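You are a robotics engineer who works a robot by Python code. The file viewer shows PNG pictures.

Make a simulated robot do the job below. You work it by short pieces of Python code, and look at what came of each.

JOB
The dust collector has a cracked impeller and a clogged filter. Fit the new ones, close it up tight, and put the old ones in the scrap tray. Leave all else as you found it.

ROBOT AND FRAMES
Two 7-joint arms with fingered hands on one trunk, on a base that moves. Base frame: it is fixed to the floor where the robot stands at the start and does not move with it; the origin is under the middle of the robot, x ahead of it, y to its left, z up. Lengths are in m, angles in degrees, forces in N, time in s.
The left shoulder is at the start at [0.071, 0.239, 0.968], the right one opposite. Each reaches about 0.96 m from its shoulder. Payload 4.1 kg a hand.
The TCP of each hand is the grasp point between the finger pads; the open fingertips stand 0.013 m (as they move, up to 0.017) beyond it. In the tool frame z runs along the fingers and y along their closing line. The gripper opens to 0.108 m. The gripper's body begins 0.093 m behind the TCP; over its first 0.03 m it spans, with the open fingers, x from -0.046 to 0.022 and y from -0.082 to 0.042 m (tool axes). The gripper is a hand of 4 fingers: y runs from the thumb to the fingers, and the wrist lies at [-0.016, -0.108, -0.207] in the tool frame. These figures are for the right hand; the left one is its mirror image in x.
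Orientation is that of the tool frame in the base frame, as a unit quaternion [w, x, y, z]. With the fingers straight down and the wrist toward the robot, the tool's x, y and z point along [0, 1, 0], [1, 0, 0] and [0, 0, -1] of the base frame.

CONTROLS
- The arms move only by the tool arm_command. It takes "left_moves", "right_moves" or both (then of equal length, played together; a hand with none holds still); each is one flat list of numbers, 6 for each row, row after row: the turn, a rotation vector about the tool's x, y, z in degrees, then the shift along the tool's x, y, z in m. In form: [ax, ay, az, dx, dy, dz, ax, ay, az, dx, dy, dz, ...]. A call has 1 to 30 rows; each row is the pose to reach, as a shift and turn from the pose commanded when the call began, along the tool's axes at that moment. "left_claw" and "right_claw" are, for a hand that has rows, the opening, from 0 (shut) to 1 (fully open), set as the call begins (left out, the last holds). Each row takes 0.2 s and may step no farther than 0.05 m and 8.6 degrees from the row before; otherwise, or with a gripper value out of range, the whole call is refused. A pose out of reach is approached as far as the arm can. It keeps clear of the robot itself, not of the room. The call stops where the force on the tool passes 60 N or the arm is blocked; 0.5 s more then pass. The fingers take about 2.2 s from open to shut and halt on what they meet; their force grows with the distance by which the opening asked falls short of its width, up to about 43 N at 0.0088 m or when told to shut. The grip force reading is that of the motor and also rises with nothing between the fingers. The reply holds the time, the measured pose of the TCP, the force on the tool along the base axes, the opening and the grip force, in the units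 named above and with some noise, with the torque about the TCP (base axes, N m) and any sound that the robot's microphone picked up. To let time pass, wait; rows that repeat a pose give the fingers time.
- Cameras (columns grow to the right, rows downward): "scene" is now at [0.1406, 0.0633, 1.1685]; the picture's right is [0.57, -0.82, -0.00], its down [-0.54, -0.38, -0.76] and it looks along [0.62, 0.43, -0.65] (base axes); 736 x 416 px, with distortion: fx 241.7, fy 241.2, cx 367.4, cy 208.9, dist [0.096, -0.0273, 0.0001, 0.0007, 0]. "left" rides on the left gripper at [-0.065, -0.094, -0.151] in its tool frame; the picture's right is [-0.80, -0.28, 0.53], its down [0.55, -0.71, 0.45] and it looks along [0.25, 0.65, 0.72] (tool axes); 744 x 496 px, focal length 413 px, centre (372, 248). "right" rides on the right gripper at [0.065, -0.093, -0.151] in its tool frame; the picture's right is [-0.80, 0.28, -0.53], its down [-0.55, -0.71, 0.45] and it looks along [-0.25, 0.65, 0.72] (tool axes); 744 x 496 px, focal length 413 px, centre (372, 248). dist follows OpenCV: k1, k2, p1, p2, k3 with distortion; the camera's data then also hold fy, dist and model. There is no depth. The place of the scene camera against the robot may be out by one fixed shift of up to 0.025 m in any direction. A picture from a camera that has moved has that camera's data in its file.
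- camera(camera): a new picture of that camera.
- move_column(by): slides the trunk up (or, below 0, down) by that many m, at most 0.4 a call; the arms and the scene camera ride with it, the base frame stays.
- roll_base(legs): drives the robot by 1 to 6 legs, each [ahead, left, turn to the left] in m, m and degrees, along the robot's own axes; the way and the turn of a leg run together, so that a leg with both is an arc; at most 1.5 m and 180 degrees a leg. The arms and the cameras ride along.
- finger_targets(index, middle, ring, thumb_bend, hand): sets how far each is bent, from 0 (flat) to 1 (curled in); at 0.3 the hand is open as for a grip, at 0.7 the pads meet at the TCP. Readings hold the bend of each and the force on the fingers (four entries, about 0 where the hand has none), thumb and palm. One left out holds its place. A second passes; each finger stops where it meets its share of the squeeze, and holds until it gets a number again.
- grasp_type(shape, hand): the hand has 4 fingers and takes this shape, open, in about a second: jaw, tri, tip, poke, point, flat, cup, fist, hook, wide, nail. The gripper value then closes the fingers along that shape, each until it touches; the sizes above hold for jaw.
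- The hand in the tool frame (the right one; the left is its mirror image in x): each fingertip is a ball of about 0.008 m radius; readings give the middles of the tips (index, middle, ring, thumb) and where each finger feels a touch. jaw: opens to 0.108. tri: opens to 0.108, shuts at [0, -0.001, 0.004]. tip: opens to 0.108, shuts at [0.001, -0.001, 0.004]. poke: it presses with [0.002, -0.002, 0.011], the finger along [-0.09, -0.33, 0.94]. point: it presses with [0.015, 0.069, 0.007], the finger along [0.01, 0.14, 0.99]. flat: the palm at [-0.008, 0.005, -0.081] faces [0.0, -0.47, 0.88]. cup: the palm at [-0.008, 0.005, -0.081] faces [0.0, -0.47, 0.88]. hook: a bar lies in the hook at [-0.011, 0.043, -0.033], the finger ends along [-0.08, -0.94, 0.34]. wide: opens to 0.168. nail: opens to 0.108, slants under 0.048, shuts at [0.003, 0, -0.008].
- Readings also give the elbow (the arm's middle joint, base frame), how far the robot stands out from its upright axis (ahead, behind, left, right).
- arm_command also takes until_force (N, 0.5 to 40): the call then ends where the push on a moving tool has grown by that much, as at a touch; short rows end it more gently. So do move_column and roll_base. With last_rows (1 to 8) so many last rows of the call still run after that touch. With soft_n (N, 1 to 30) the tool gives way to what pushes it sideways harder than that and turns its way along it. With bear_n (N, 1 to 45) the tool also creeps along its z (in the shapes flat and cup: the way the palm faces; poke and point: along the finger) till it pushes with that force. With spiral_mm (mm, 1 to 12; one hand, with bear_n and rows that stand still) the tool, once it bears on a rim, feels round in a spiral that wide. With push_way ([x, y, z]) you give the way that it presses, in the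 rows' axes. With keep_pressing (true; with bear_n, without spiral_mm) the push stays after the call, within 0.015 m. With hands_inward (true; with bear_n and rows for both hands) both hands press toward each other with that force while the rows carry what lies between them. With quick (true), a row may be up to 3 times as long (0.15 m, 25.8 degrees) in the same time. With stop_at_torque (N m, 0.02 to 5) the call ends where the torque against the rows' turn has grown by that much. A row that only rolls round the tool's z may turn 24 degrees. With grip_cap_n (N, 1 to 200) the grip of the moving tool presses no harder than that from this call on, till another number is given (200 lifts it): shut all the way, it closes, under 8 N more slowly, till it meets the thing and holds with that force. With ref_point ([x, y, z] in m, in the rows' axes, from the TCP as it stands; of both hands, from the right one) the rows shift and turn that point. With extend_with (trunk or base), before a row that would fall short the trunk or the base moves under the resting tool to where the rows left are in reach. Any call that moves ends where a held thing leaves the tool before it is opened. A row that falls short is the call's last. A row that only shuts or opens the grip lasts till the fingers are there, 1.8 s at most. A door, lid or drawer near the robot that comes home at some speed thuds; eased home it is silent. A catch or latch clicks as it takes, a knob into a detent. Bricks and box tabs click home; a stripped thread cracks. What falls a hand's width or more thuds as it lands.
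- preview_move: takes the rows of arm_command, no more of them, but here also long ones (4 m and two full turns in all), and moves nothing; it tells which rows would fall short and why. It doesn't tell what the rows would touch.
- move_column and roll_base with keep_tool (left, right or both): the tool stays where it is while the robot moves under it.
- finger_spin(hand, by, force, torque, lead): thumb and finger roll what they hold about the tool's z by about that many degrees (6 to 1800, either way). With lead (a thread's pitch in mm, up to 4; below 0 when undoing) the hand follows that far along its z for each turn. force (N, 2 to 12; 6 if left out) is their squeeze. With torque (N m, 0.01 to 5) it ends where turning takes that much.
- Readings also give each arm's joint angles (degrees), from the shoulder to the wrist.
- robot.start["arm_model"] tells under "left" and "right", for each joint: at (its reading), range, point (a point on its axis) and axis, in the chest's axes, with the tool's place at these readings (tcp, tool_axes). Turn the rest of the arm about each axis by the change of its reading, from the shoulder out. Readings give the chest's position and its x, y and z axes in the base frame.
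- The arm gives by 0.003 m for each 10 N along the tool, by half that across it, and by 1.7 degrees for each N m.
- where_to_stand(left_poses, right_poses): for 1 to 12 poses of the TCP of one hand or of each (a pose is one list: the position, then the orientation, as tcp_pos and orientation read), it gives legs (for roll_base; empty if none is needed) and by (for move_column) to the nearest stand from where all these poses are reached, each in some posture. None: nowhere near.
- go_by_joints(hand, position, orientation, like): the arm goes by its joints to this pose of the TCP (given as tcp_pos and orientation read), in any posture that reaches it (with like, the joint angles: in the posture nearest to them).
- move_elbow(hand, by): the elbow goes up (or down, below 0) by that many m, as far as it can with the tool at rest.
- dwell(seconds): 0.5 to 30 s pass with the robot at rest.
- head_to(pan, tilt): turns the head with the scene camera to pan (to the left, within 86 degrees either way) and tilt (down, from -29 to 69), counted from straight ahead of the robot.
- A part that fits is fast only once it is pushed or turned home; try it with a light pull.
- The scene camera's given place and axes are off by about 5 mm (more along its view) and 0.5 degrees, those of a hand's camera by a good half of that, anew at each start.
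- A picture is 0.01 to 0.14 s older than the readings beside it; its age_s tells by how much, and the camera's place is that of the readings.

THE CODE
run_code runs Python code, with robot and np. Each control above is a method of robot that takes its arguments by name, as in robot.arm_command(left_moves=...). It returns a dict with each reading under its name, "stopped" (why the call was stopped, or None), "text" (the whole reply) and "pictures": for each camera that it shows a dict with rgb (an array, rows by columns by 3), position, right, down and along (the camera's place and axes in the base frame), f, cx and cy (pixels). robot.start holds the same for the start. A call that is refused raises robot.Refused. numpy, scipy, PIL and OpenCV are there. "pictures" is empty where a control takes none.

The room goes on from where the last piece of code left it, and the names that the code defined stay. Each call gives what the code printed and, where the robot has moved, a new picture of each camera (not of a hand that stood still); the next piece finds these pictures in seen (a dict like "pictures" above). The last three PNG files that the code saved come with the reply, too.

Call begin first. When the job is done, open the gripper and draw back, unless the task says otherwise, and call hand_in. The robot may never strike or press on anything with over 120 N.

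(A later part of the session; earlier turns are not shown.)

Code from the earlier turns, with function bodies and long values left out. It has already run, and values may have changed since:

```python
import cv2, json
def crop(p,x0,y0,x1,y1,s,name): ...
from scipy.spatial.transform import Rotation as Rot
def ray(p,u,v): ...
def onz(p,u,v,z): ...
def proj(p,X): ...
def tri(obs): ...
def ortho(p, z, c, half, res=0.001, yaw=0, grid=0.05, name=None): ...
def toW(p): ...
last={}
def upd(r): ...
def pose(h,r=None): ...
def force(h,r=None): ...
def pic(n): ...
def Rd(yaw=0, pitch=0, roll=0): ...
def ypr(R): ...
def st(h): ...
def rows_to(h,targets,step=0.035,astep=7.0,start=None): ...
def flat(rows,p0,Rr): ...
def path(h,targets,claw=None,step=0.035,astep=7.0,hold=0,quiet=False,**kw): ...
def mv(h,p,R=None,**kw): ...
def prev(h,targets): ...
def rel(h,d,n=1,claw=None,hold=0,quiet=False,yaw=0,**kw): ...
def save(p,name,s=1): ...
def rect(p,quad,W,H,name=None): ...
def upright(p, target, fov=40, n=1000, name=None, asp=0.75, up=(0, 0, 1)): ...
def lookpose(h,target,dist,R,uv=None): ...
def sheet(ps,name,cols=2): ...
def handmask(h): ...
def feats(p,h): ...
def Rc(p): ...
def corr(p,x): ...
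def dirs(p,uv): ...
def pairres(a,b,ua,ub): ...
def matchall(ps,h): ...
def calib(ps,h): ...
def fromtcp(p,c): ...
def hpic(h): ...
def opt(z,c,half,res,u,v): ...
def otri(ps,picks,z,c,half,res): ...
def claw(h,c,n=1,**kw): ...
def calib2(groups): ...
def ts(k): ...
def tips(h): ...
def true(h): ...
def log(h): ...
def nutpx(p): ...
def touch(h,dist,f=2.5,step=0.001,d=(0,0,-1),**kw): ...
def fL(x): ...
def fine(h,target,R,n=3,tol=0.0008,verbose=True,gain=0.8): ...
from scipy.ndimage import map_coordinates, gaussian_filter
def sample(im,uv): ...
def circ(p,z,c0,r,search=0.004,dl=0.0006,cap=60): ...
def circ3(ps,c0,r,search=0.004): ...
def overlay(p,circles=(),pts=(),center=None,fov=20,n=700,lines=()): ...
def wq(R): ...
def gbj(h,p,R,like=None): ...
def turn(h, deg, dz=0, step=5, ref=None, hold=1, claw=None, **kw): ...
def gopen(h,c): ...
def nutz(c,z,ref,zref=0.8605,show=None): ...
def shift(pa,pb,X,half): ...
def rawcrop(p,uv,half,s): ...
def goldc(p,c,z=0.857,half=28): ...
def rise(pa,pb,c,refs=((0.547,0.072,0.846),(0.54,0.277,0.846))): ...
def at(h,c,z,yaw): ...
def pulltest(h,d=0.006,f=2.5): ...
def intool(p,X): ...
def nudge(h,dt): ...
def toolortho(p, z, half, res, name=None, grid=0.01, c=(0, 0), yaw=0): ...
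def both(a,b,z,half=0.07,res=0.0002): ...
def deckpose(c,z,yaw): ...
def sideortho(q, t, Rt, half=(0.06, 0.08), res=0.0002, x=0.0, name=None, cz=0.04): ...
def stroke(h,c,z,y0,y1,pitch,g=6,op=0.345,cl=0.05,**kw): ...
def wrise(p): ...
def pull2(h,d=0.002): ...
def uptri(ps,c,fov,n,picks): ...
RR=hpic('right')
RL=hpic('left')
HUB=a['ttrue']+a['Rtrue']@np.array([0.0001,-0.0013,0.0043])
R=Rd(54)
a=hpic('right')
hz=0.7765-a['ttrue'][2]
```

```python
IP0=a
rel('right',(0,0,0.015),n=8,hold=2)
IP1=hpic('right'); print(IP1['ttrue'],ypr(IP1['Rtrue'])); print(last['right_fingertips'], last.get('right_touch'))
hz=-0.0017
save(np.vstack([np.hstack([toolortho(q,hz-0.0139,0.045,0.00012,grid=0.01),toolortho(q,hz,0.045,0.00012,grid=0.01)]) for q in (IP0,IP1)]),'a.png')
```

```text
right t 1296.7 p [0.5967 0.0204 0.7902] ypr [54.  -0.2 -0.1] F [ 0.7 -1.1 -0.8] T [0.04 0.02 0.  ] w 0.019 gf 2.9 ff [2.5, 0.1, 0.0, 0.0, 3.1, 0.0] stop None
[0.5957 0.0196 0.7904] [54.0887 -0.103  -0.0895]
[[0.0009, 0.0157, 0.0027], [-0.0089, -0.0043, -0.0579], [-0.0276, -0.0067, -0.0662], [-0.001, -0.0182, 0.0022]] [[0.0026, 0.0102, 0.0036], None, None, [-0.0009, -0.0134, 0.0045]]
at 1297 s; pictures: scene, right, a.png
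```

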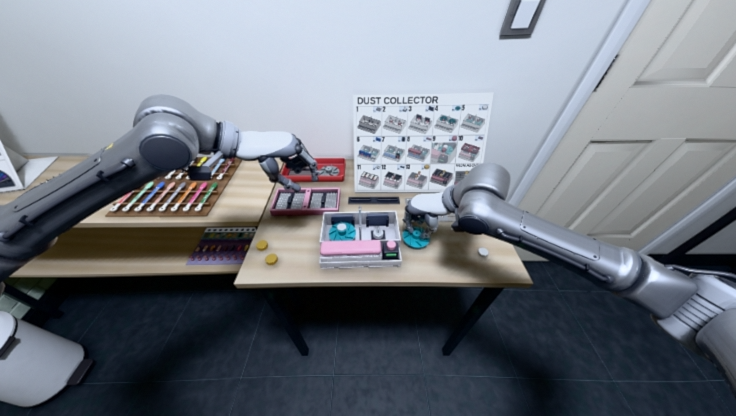

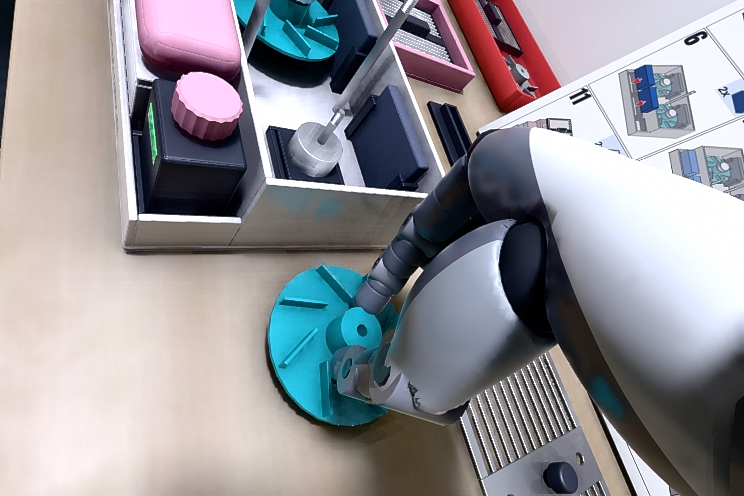

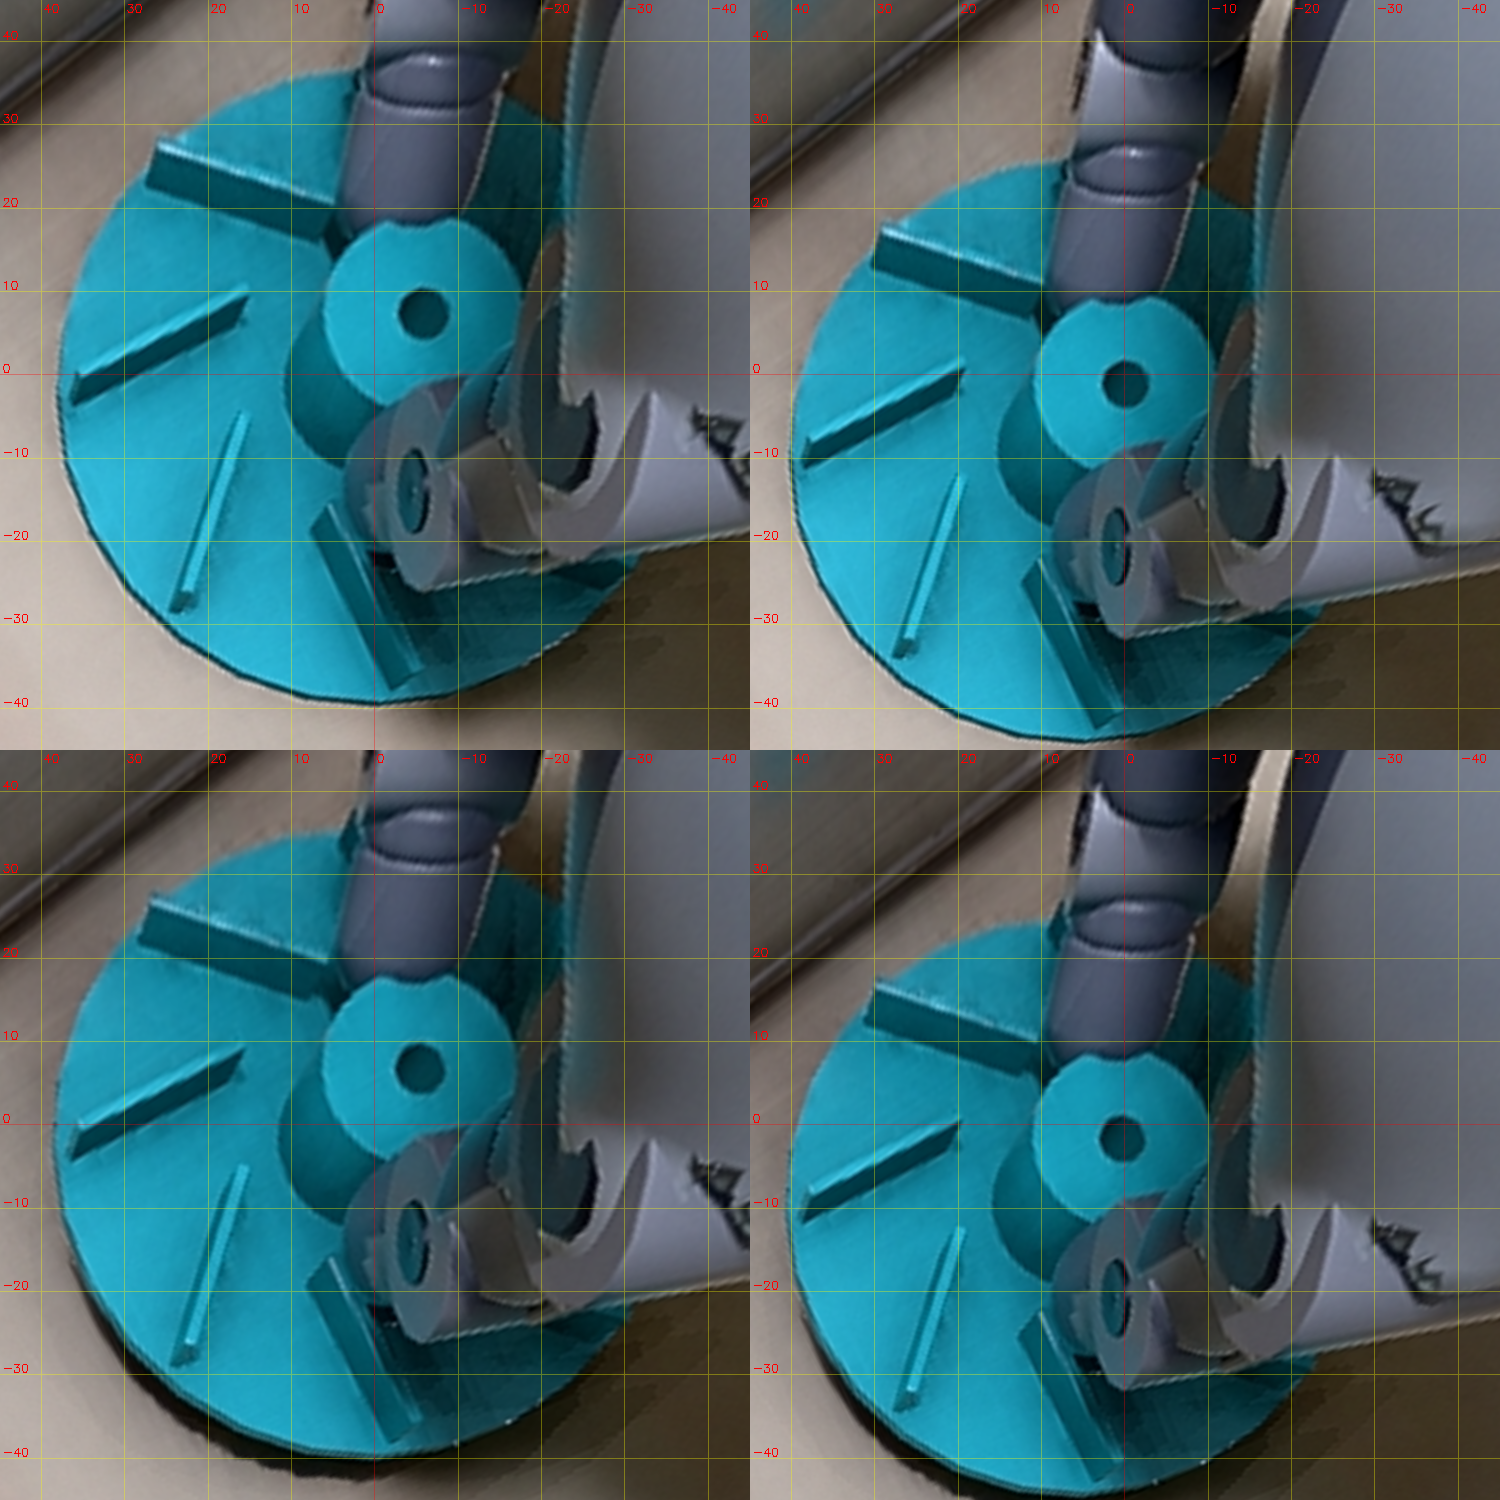

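```python
p,R=pose('right')
mv('right',np.r_[p[:2],0.90],Rd(54),step=0.012)
mv('right',(0.597,0.10,0.90),Rd(85),step=0.012,astep=4,hold=1)
IP2=hpic('right'); IQ2=hpic('left'); print(IP2['ttrue'],ypr(IP2['Rtrue'])); print(last['right_fingertips'], last.get('right_touch'))
hz=-0.0017
save(np.vstack([np.hstack([toolortho(q,hz-0.0139,0.045,0.00012,grid=0.01),toolortho(q,hz,0.045,0.00012,grid=0.01)]) for q in (IP2,)]),'a.png')
save(IQ2,'b.png',2)
```

```text
right t 1299.1 p [0.5973 0.0207 0.9008] ypr [54.   0.3  0.3] F [-0.1  0.3  0. ] T [-0.    0.04  0.01] w 0.019 gf 2.5 ff [2.5, 0.1, 0.0, 0.0, 3.2, 0.0] stop None
right t 1301.4 p [0.5951 0.0998 0.9005] ypr [85.   0.   0.1] F [-0.7  0.2 -0.7] T [ 0.01 -0.04 -0.01] w 0.019 gf 3.2 ff [2.6, 0.0, 0.0, 0.0, 3.2, 0.1] stop None
[0.5952 0.0986 0.8986] [85.1453 -0.177  -0.0024]
[[0.0009, 0.0157, 0.0027], [-0.0089, -0.0043, -0.0579], [-0.0276, -0.0067, -0.0662], [-0.001, -0.0182, 0.0022]] [[0.0023, 0.0096, 0.0031], None, None, [-0.0007, -0.0139, 0.0041]]
at 1301 s; pictures: scene, right, a.png, b.png
```

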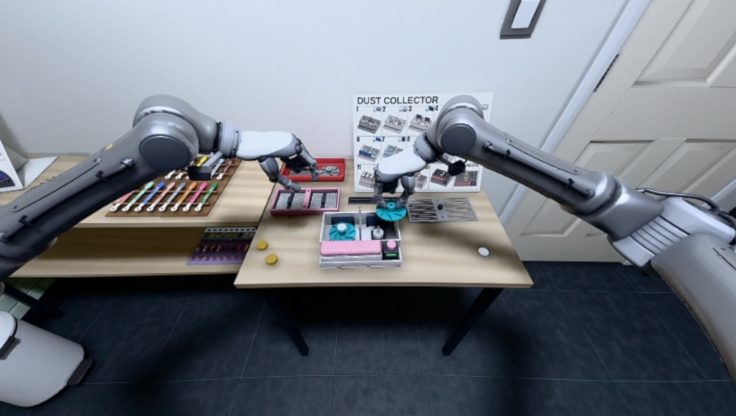

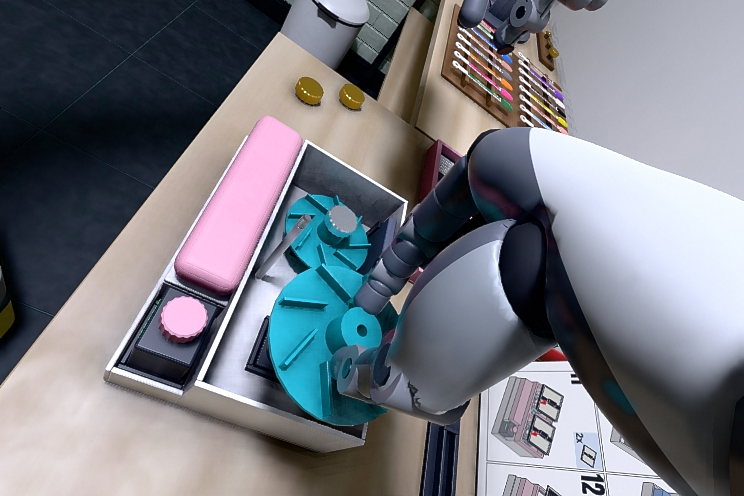

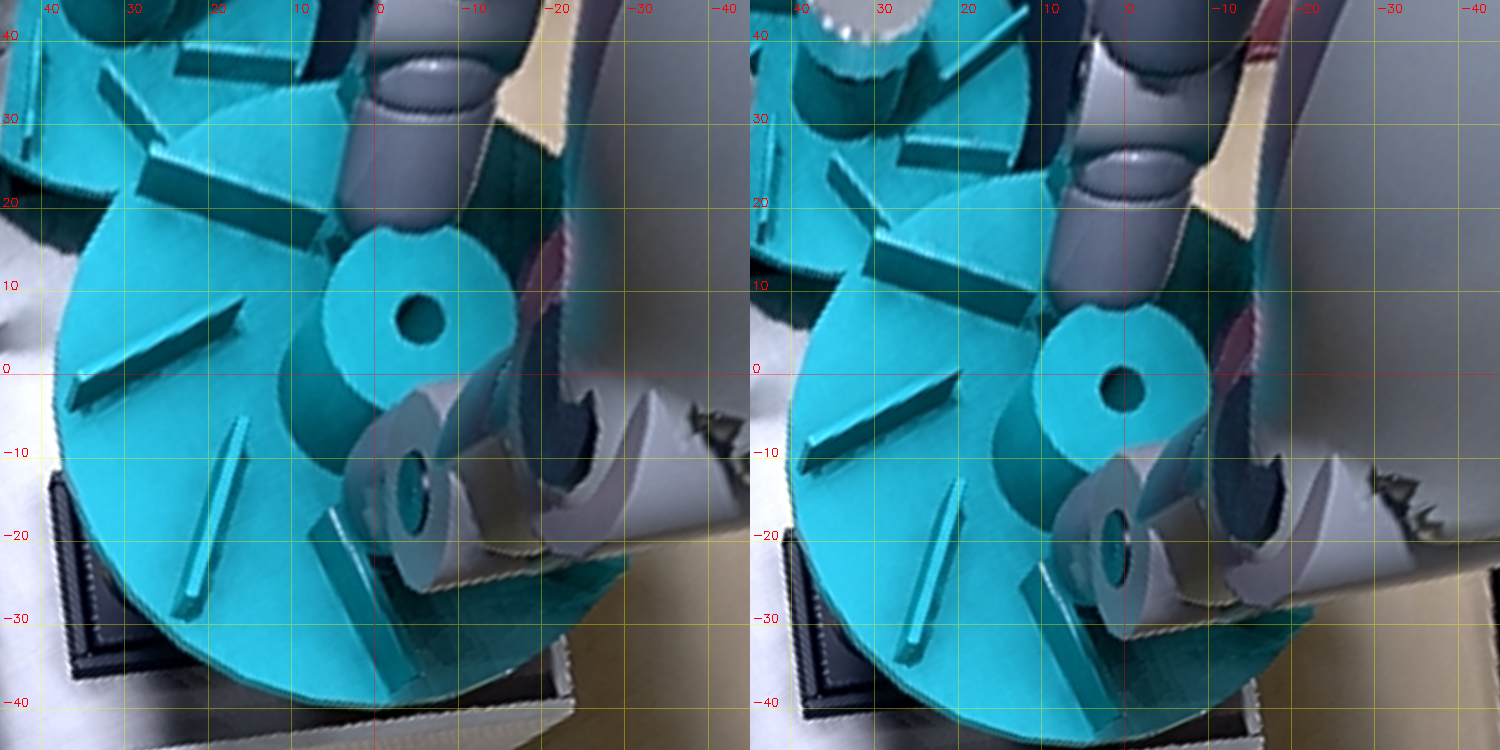

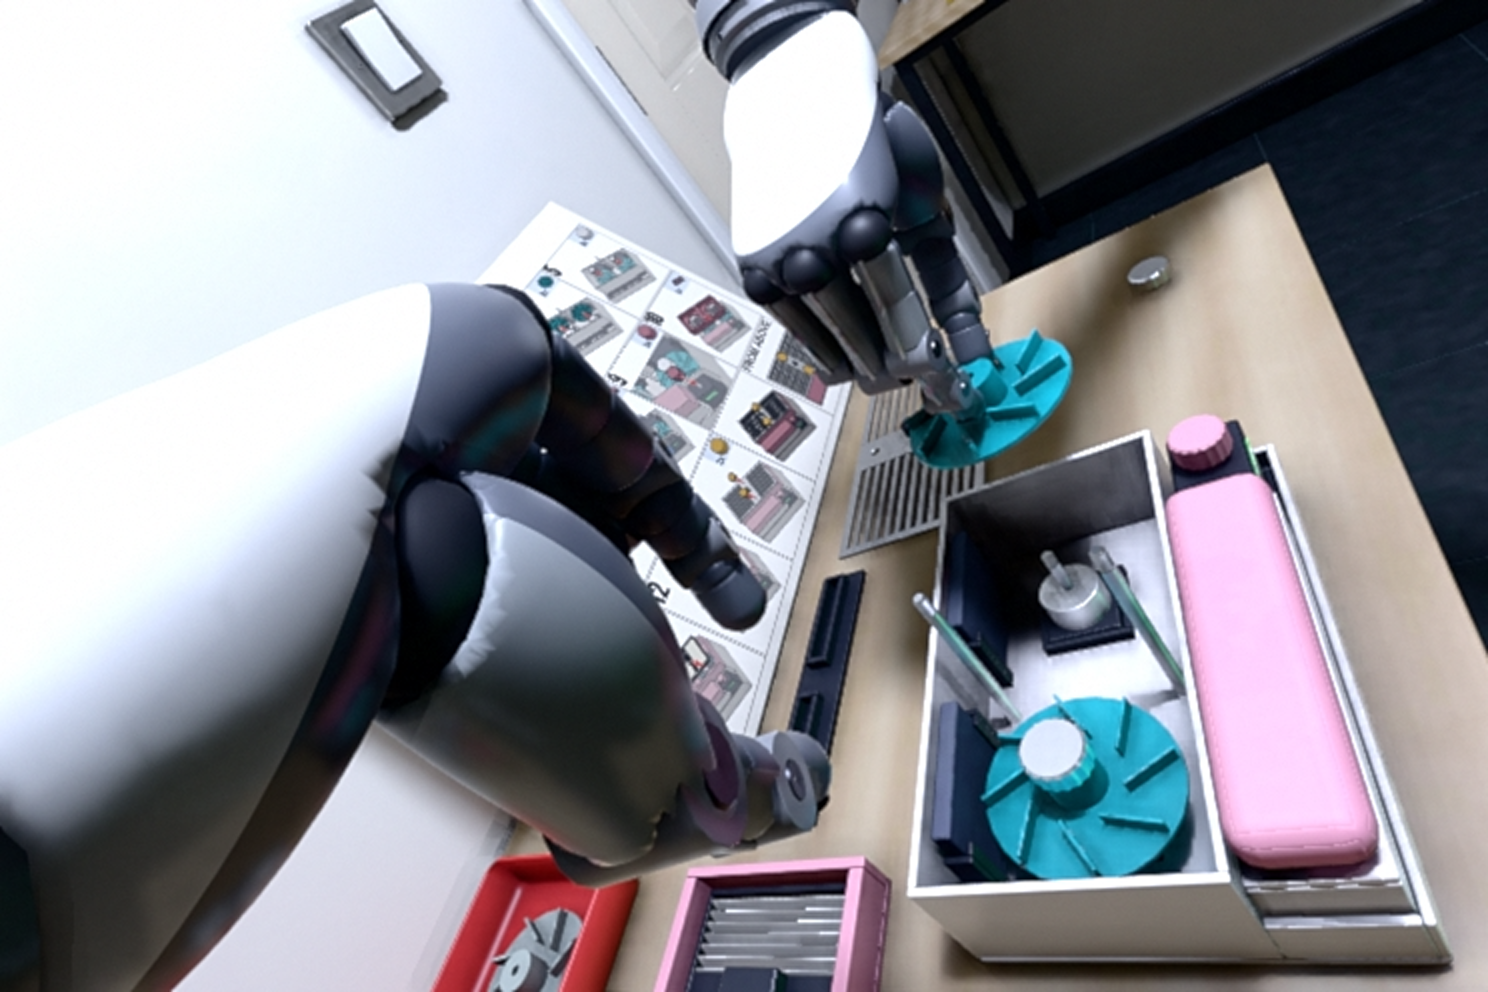

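```python
print(RR['ttrue'],ypr(RR['Rtrue']))
mv('right',(0.597,0.126,0.895),Rd(85),step=0.008,hold=1)
fine('right',(0.597,0.126,0.87),Rd(85),n=2)
rel('right',(0,0,-0.03),n=15,until_force=2)
IP3=fine('right',(0.597,0.1265,0.836),Rd(85),n=2); IQ3=hpic('left')
S=np.array([0.5975,0.126,0.8105])
sheet([overlay(RR,pts=[S],center=S,fov=40,n=900),overlay(IP3,pts=[S],center=S,fov=40,n=900),overlay(RL,pts=[S],center=S,fov=22,n=900),overlay(IQ3,pts=[S],center=S,fov=22,n=900)],'a.png')
```

```text
[0.5969 0.1253 0.8345] [85.3276  0.0081  0.1252]
right t 1302.7 p [0.5986 0.1261 0.8933] ypr [85.  -0.1  0.1] F [-0.1  0.5 -1.1] T [0.02 0.01 0.01] w 0.019 gf 3.2 ff [2.5, 0.0, 0.0, 0.0, 3.2, 0.1] stop None
right true [0.5974 0.1262 0.8708] err mm [-0.4 -0.2 -0.8] ypr [85.  -0.1  0.1] F [-0.5 -1.  -0.8] it 2
right t 1307.5 p [0.598  0.1265 0.8398] ypr [85.  -0.1  0.1] F [-0.8 -0.8  0.1] T [0. 0. 0.] w 0.019 gf 3.0 ff [2.6, 0.0, 0.0, 0.0, 3.3, 0.1] stop None
right true [0.5979 0.1266 0.8351] err mm [-0.9 -0.1  0.9] ypr [85.  -0.1  0.1] F [0.  0.3 0.3] it 2
at 1309 s; pictures: scene, right, a.png
```

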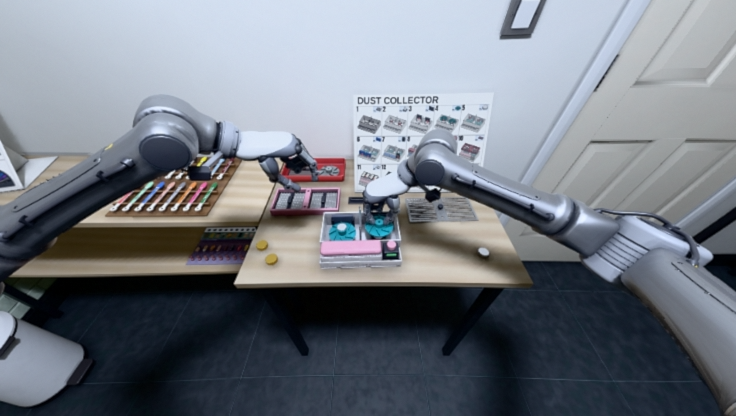

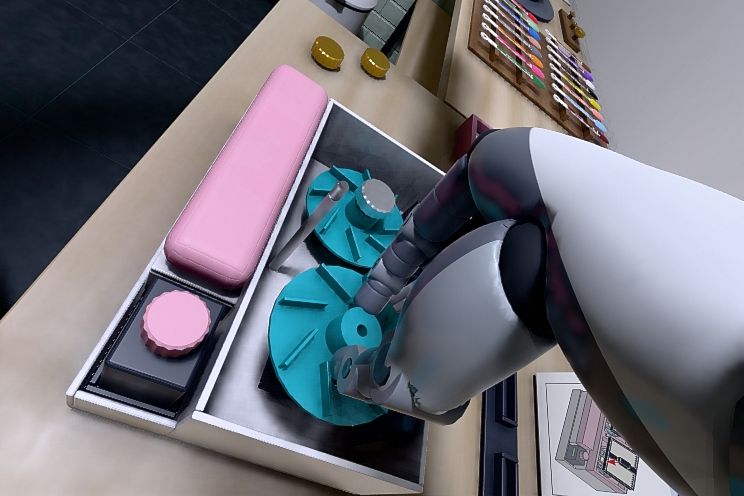

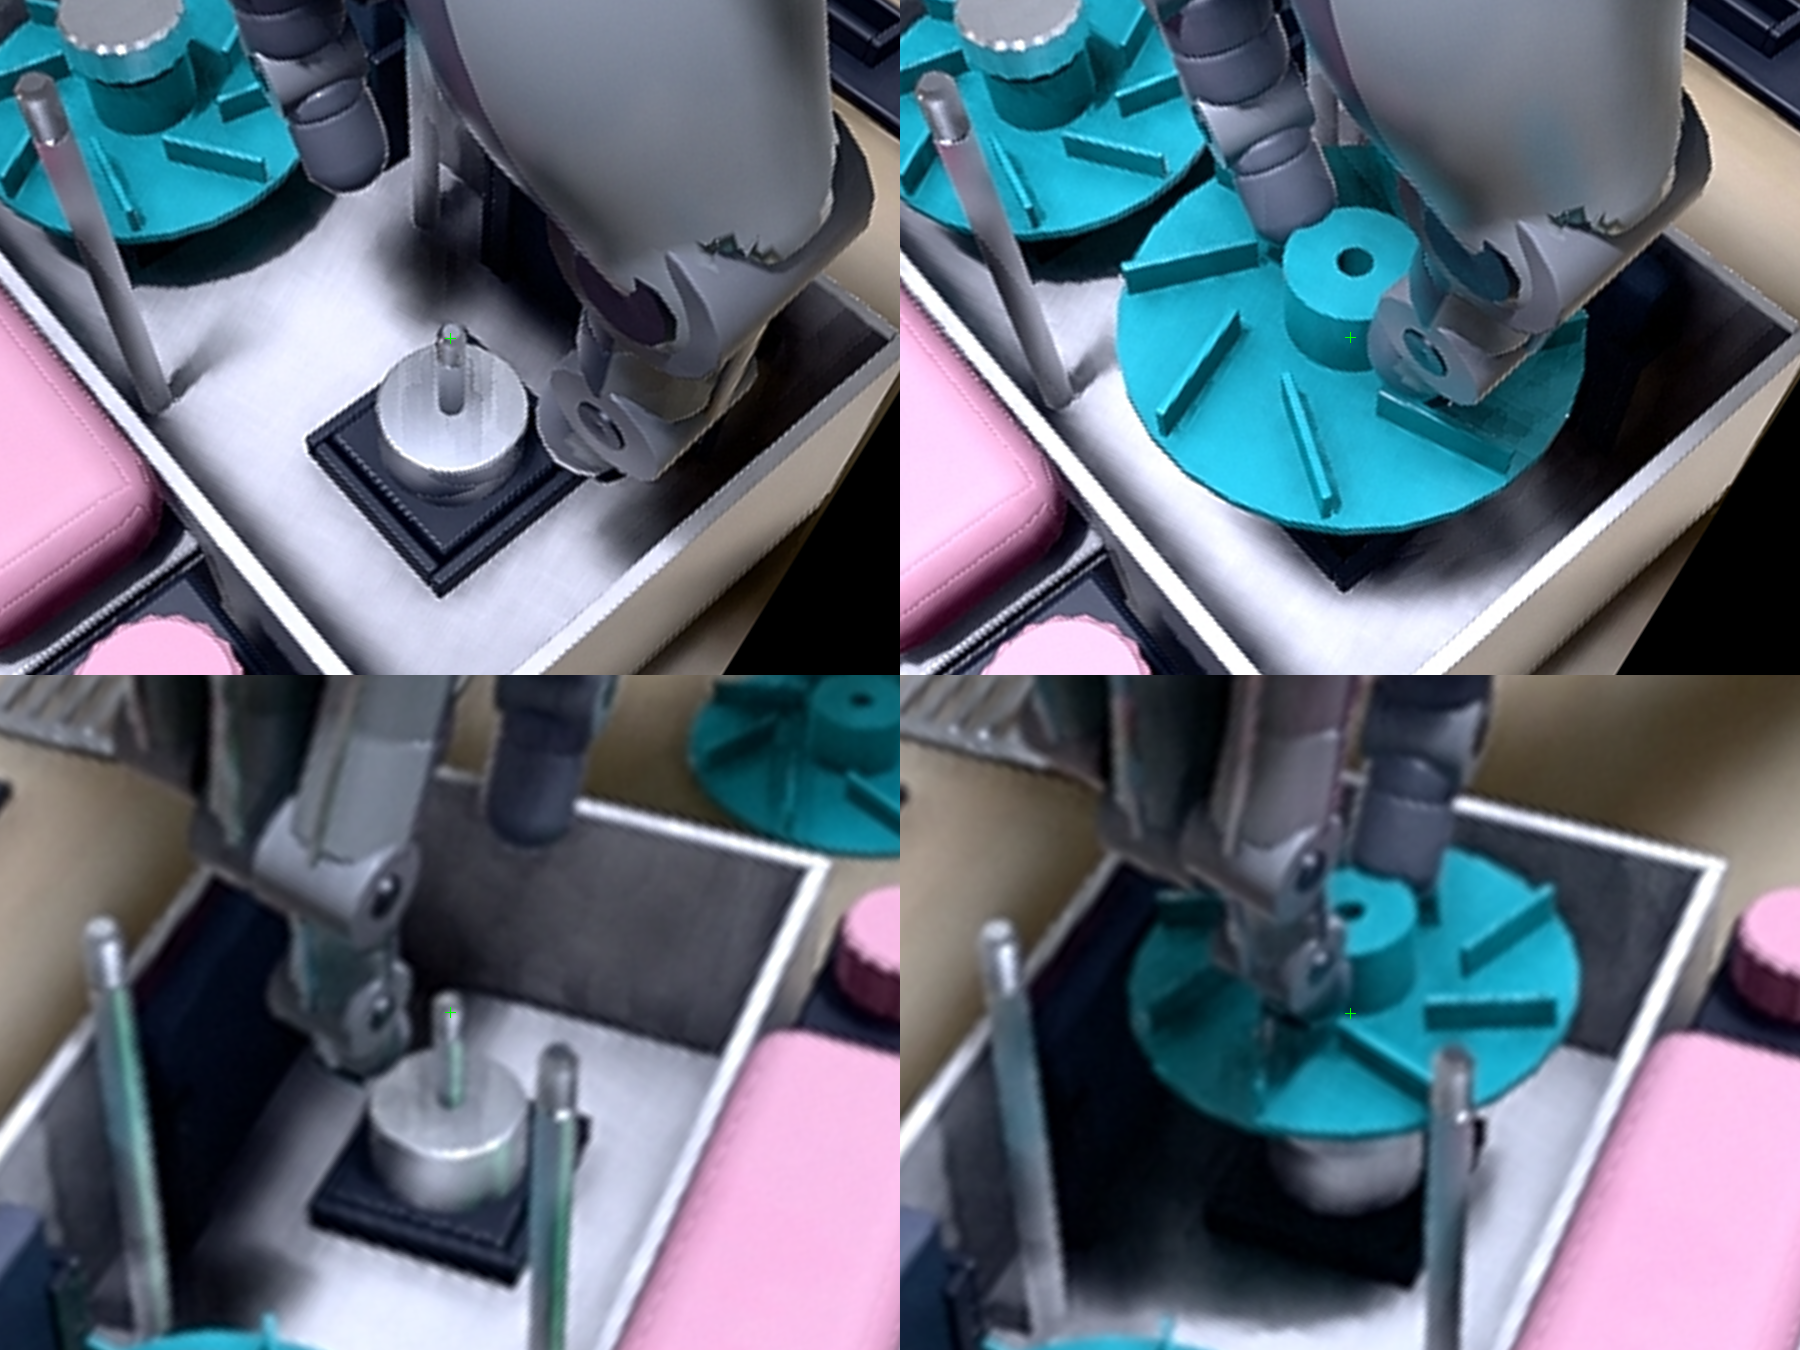

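```python
from scipy.optimize import least_squares
def gray(im): return cv2.cvtColor(im,cv2.COLOR_RGB2GRAY).astype(np.float32)
def match(ref,cur,X,half=0.012,n=96,m=28):
    # re-render both around X at equal scale, and match
    out=[]
    for p in (ref,cur):
        d=np.linalg.norm(np.array(X)-p['position']); N=n+2*m
        fov=2*np.degrees(np.arctan(half*N/n/d)); out.append(upright(p,X,fov,N,asp=1))
    A,B=[gaussian_filter(o['rgb'].astype(np.float32),(1,1,0)) for o in out]
    A=np.sqrt(A+5);B=np.sqrt(B+5)
    r=cv2.matchTemplate(B,A[m:-m,m:-m],cv2.TM_CCOEFF_NORMED); j,i=np.unravel_index(r.argmax(),r.shape)
    def sub(a,b,c): return 0.5*(a-c)/(a-2*b+c) if (a-2*b+c)!=0 else 0
    di=sub(*r[j,i-1:i+2]) if 0<i<2*m else 0; dj=sub(*r[j-1:j+2,i]) if 0<j<2*m else 0
    q=out[1]; Y=q['position']+q['along']+(i+di-m)/q['f']*q['right']+(j+dj-m)/q['f']*q['down']
    return proj(cur,Y),float(r.max())
def register(ref,cur,LM,thr=0.8,verbose=True,half=0.012):
    obs=[]
    for X in LM:
        uv=proj(cur,X); u0=proj(ref,X)
        if not all(12<a[0]<732 and 12<a[1]<484 for a in (uv,u0)): continue
        uv,s=match(ref,cur,X,half)
        if s>thr: obs.append((np.array(X,float),uv,s))
    def mk(x):
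        q=dict(cur); dR=Rot.from_rotvec(x[3:]).as_matrix(); q['position']=cur['position']+x[:3]
        for k in ('right','down','along'): q[k]=dR@cur[k]
        if 'ttrue' in q: q['ttrue']=q['position']+dR@(cur['ttrue']-cur['position']); q['Rtrue']=dR@cur['Rtrue']
        return q
    def res(x):
        q=mk(x); return np.r_[np.concatenate([(proj(q,X)-uv)/0.3 for X,uv,s in obs]),x[:3]/0.002,x[3:]/0.003]
    o=least_squares(res,np.zeros(6),loss='soft_l1',x_scale=0.001); q=mk(o.x)
    if verbose: print('reg n',len(obs),'dp',(o.x[:3]*1000).round(1),'dr',np.degrees(o.x[3:]).round(2),'res',[round(float(np.linalg.norm(proj(q,X)-uv)),1) for X,uv,s in obs])
    return q
# landmarks on the device, from the two reference views
def pick(p,u,v,z):
    o,d=ray(p,u,v); return o+d*(z-o[2])/d[2]
save(np.hstack([cv2.resize(RR['rgb'][:, :500],None,fx=2,fy=2,interpolation=cv2.INTER_CUBIC),cv2.resize(RL['rgb'][:,344:],None,fx=2,fy=2,interpolation=cv2.INTER_CUBIC)]),'a.png')
```

```text
at 1309 s; pictures: a.png
```

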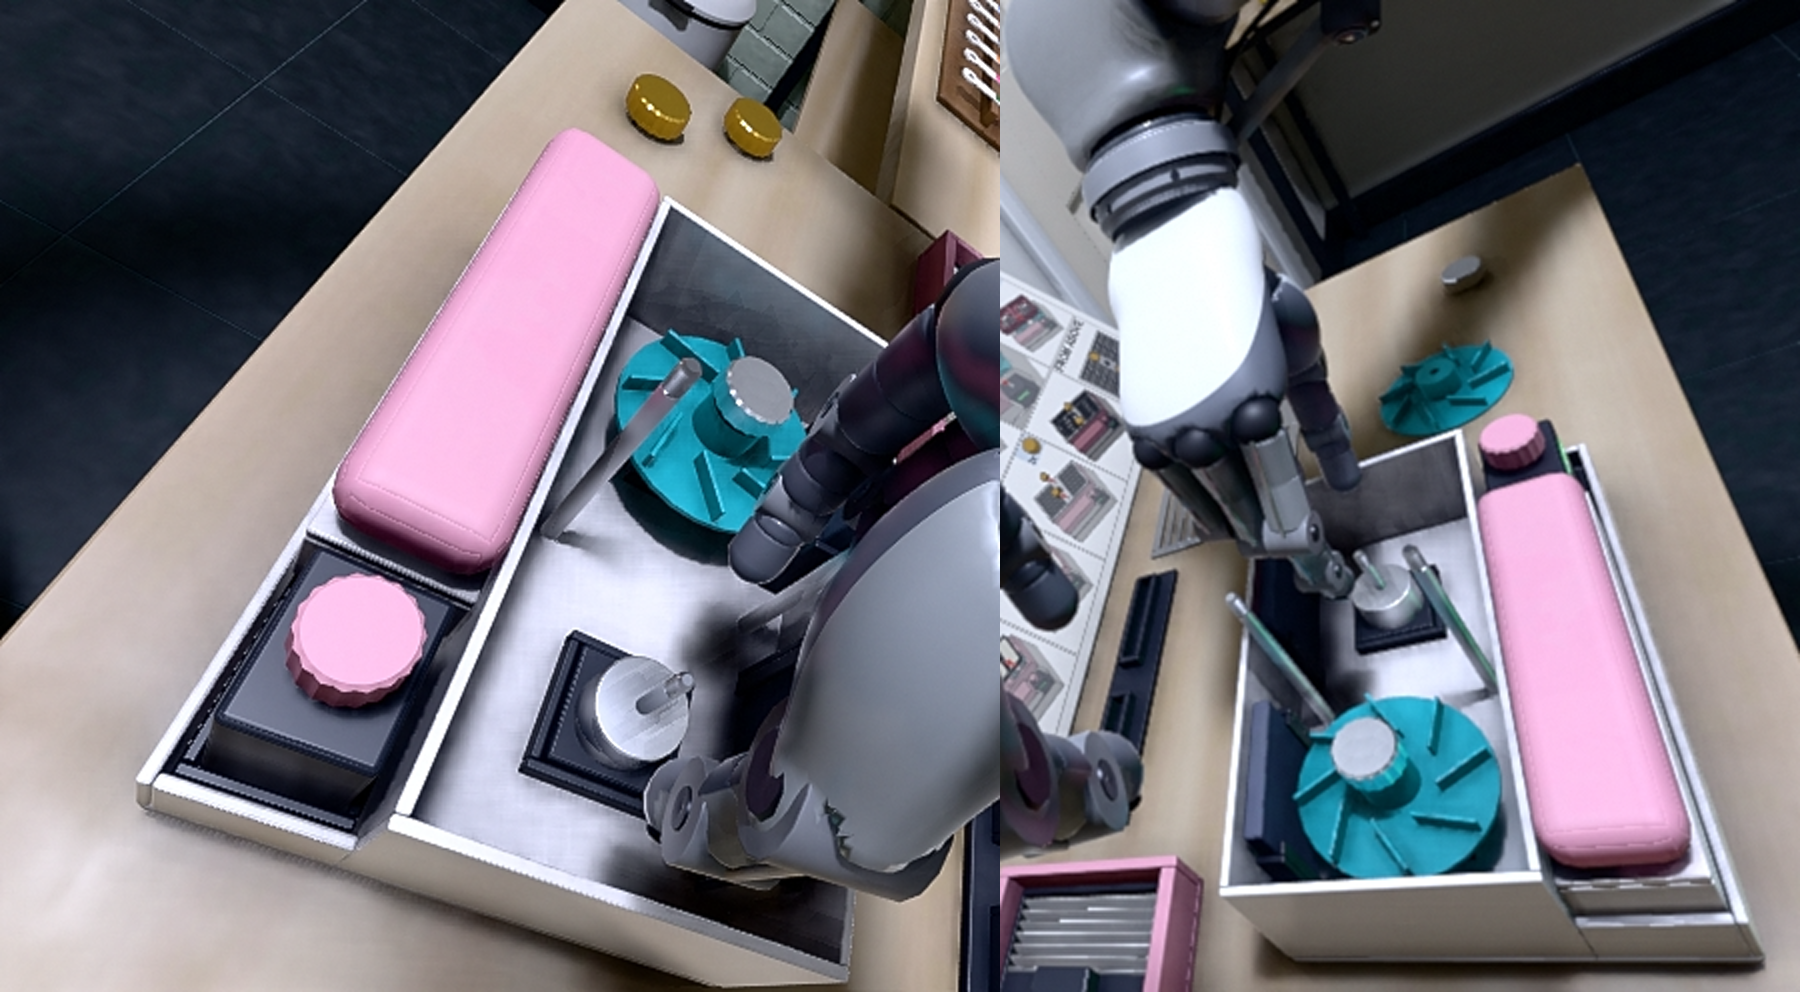

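```python
LR=[pick(RR,u/2,v/2,z) for u,v,z in [(393,820,.82),(666,200,.82),(845,975,.82),(143,778,.79),(358,632,.825),(689,368,.855),(758,390,.815),(660,100,.774),(755,120,.774),(345,490,.82),(575,135,.82),(490,555,.815),(308,535,.80)]]
LL=[pick(RL,(u-1000)/2+344,v/2,z) for u,v,z in [(1462,432,.82),(1510,433,.825),(1233,598,.855),(1365,748,.815),(1222,890,.82),(1537,875,.82),(1485,497,.82),(1570,478,.82),(1685,850,.82),(1550,855,.82),(1575,165,.761),(1200,877,.785),(1760,962,.761),(1460,268,.771)]]
def ortho_axis(pr,pl,zs,c,half=0.02,res=0.0001):
    return np.vstack([np.hstack([ortho(p,z,c,half,res,grid=0.005) for z in zs]) for p in (pr,pl)])
cr=register(RR,IP3,LR); cl=register(RL,IQ3,LL)
print(cr['ttrue'])
ims=[upright(p,S+np.array([0,0,0.005]),f,600,asp=1.3) for p,f in ((RR,11),(cr,11),(RL,6),(cl,6))]
def vgrid(q):
    im=q['rgb'].copy()
    for x in range(0,600,50): cv2.line(im,(x,0),(x,8),(255,0,0),1); cv2.putText(im,str(x),(x,20),0,0.35,(255,0,0),1)
    return im
save(np.hstack([vgrid(q)[:,75:525] for q in ims]),'a.png')
UQ=ims
```

```text
reg n 12 dp [-0.1 -0.2 -0.1] dr [-0.04  0.2   0.04] res [0.7, 0.2, 0.7, 0.1, 0.9, 0.3, 0.1, 0.1, 0.1, 0.1, 0.1, 0.3]
reg n 13 dp [-0.7  1.1  0.9] dr [-0.08 -0.04 -0.1 ] res [0.1, 0.1, 0.1, 0.1, 0.0, 0.1, 0.1, 0.0, 0.1, 0.1, 0.1, 0.1, 0.1]
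[0.5972 0.1263 0.8346]
at 1309 s; pictures: a.png
```

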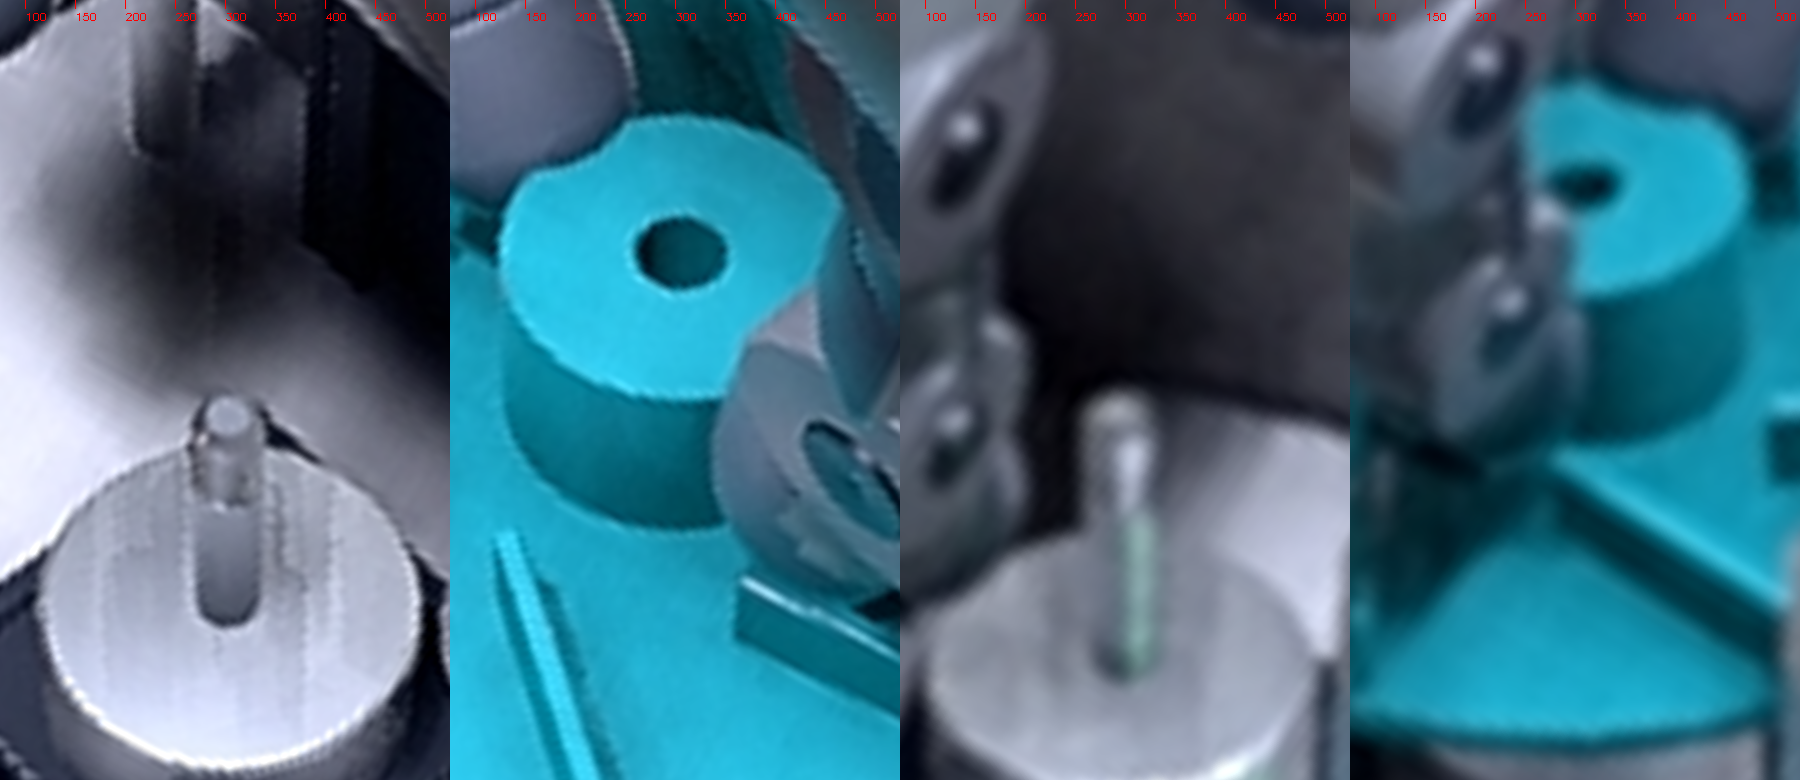

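```python
ST,e=tri([(UQ[0],304,418),(UQ[2],292,403)]); SB,e2=tri([(UQ[0],303,600),(UQ[2],300,660)])
BT,e3=tri([(UQ[1],307,254),(UQ[3],307,185)])
print('shaft top',ST,e,'base',SB,e2,'bore top',BT,e3, 'in tool',intool(cr,BT))
def fitdisc(ps,c0,r=0.038,masks=None,free=True):
    a=np.linspace(0,2*np.pi,180,endpoint=False)
    def ring(x,rr):
        Rm=Rot.from_rotvec([x[3],x[4],0]).as_matrix()
        return x[:3]+(np.c_[np.cos(a),np.sin(a),0*a]*rr)@Rm.T
    x=np.r_[c0,0,0]
    for it in range(4):
        obs=[]
        for p in ps:
            im=gaussian_filter(p['rgb'].astype(float),(0.5,0.5,0)); T=(im[...,1]+im[...,2])/2-im[...,0]
            ds=np.linspace(-0.003,0.003,31); V=np.array([sample(T[...,None].repeat(3,2),proj(p,ring(x,r+d)))[:,0] for d in ds])
            g=V[:-2]-V[2:]; k=g.argmax(0); ok=(V[-1]<0.45*V[0])&(V[0]>35)&(V[:5].std(0)<10)
            pts=np.array([proj(p,ring(x,r+ds[k[i]+1])[i]) for i in range(len(a))])
            obs.append((p,pts[ok]))
        def res(x):
            n=Rot.from_rotvec([x[3],x[4],0]).apply([0,0,1]); o=[]
            for p,pts in obs:
                for u,v in pts:
                    oo,d=ray(p,u,v); X=oo+d*((x[:3]-oo)@n)/(d@n); o.append((np.linalg.norm(X-x[:3])-r)*1000)
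            return np.r_[o,x[3:]*(5 if free else 1e4)]
        s=least_squares(res,x,loss='soft_l1',f_scale=0.3,x_scale=0.001); x=s.x
    return x,[len(o[1]) for o in obs],np.median(abs(s.fun))
x,n,e=fitdisc([cr,cl],BT-[0,0,0.014]); print(x[:3],np.degrees(x[3:]),n,e)
x2,n,e=fitdisc([cr,cl],np.array([0.5935,0.225,0.7905])); print('left impeller',x2[:3],np.degrees(x2[3:]),n,e)
sheet([overlay(cr,circles=[(x[:3],0.038)],pts=[x[:3],BT,ST],center=x[:3],fov=30,n=900),overlay(cl,circles=[(x[:3],0.038)],pts=[x[:3],BT,ST],center=x[:3],fov=15,n=900)],'a.png')
```

```text
shaft top [0.5979 0.1254 0.8133] [0.0006, 0.0006] base [0.5976 0.1255 0.7889] [0.0002, 0.0002] bore top [0.5973 0.1247 0.8327] [0.0003, 0.0003] in tool [-0.0002 -0.0016  0.0019]
[0.5964 0.1248 0.8183] [-1.5796  3.6595] [128, 129] 0.38902298096211985
left impeller [0.5933 0.2256 0.7898] [ 0.2722 -1.1674] [103, 166] 0.22768871387377626
at 1309 s; pictures: a.png
```

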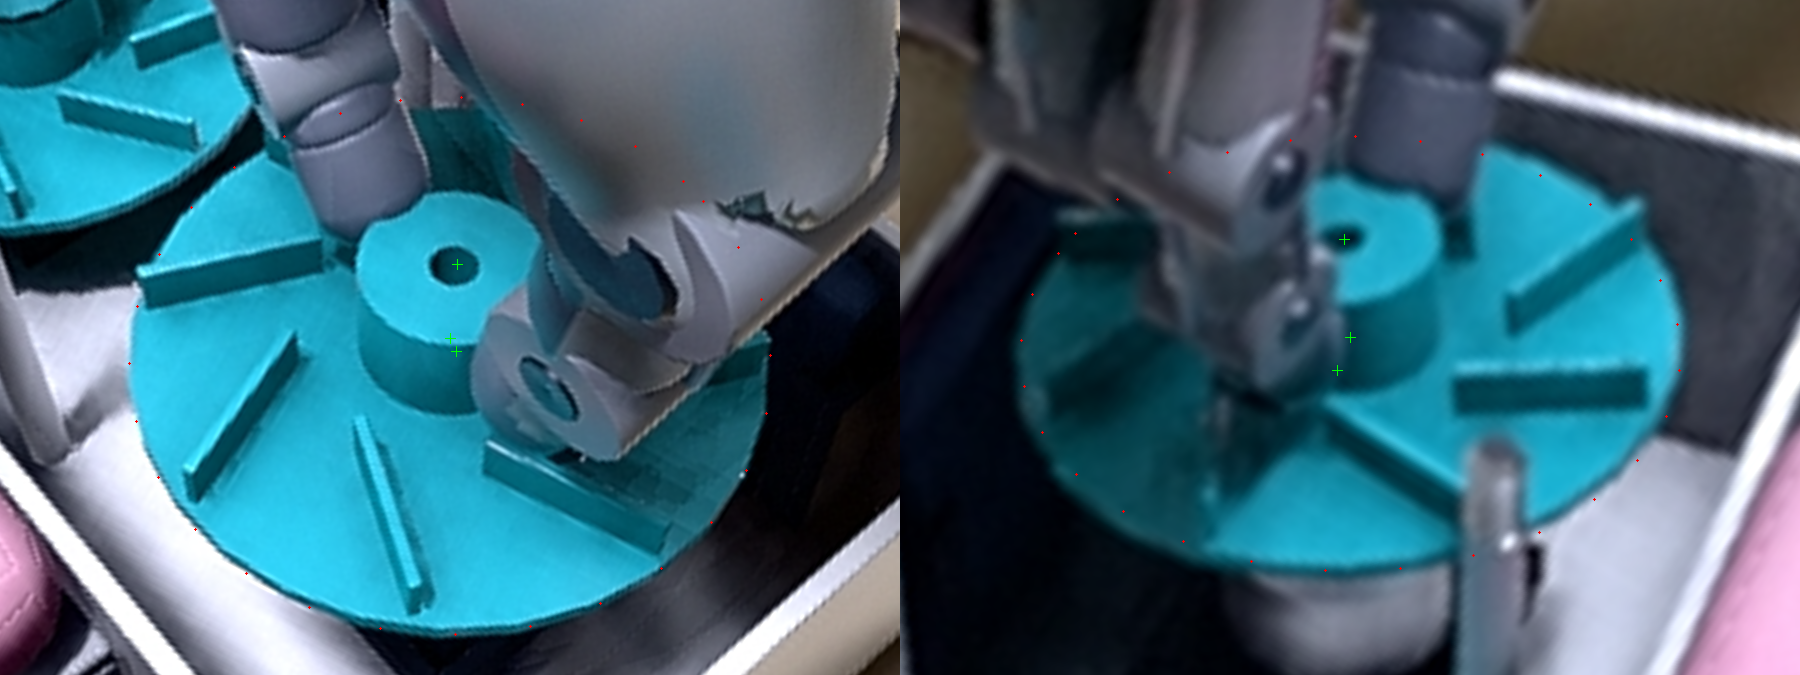

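```python
def relmove(h,d,rv=(0,0,0),pivot=None,n=2,hold=1,**kw):
    # world shift d and world turn rv (deg) about pivot (offset from the TCP, world axes)
    p0,Rr=pose(h); pv=np.zeros(3) if pivot is None else np.array(pivot,float); rows=[]
    for i in range(1,n+1):
        dR=Rot.from_rotvec(np.radians(rv)*i/n).as_matrix()
        rows.append((p0+pv-dR@pv+np.array(d,float)*i/n,dR@Rr))
    rows+=[rows[-1]]*hold
    return upd(robot.arm_command(**{h+'_moves':flat(rows,p0,Rr)},**kw))
def meas():
    global cr,cl,DX
    cr=register(RR,hpic('right'),LR,verbose=False); cl=register(RL,hpic('left'),LL,verbose=False)
    DX,n,e=fitdisc([cr,cl],cr['ttrue']+cr['Rtrue']@DT)
    print('disc',DX[:3],'off',((DX[:2]-ST[:2])*1000).round(1),'tilt',np.degrees(DX[3:]).round(1),n,round(e,2),'tcp',cr['ttrue'],ypr(cr['Rtrue']).round(1),'intool',intool(cr,DX[:3]),'F',force('right').round(1))
DT=intool(cr,x[:3])
relmove('right',np.r_[ST[:2]-x[:2],0.0005],(1.2,-3.3,0),pivot=x[:3]-cr['ttrue'],n=4)
meas()
sheet([overlay(cr,circles=[(DX[:3],0.038)],pts=[DX[:3],ST],center=DX[:3],fov=30,n=900),overlay(cl,circles=[(DX[:3],0.038)],pts=[DX[:3],ST],center=DX[:3],fov=15,n=900)],'a.png')
```

```text
disc [0.5976 0.1261 0.8198] off [-0.2  0.7] tilt [-0.6  0.5] [118, 126] 0.42 tcp [0.5974 0.1275 0.8359] [85.3  1.2 -3.5] intool [ 0.0006 -0.0017  0.0161] F [1.2 1.3 0.2]
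at 1310 s; pictures: scene, right, a.png
```

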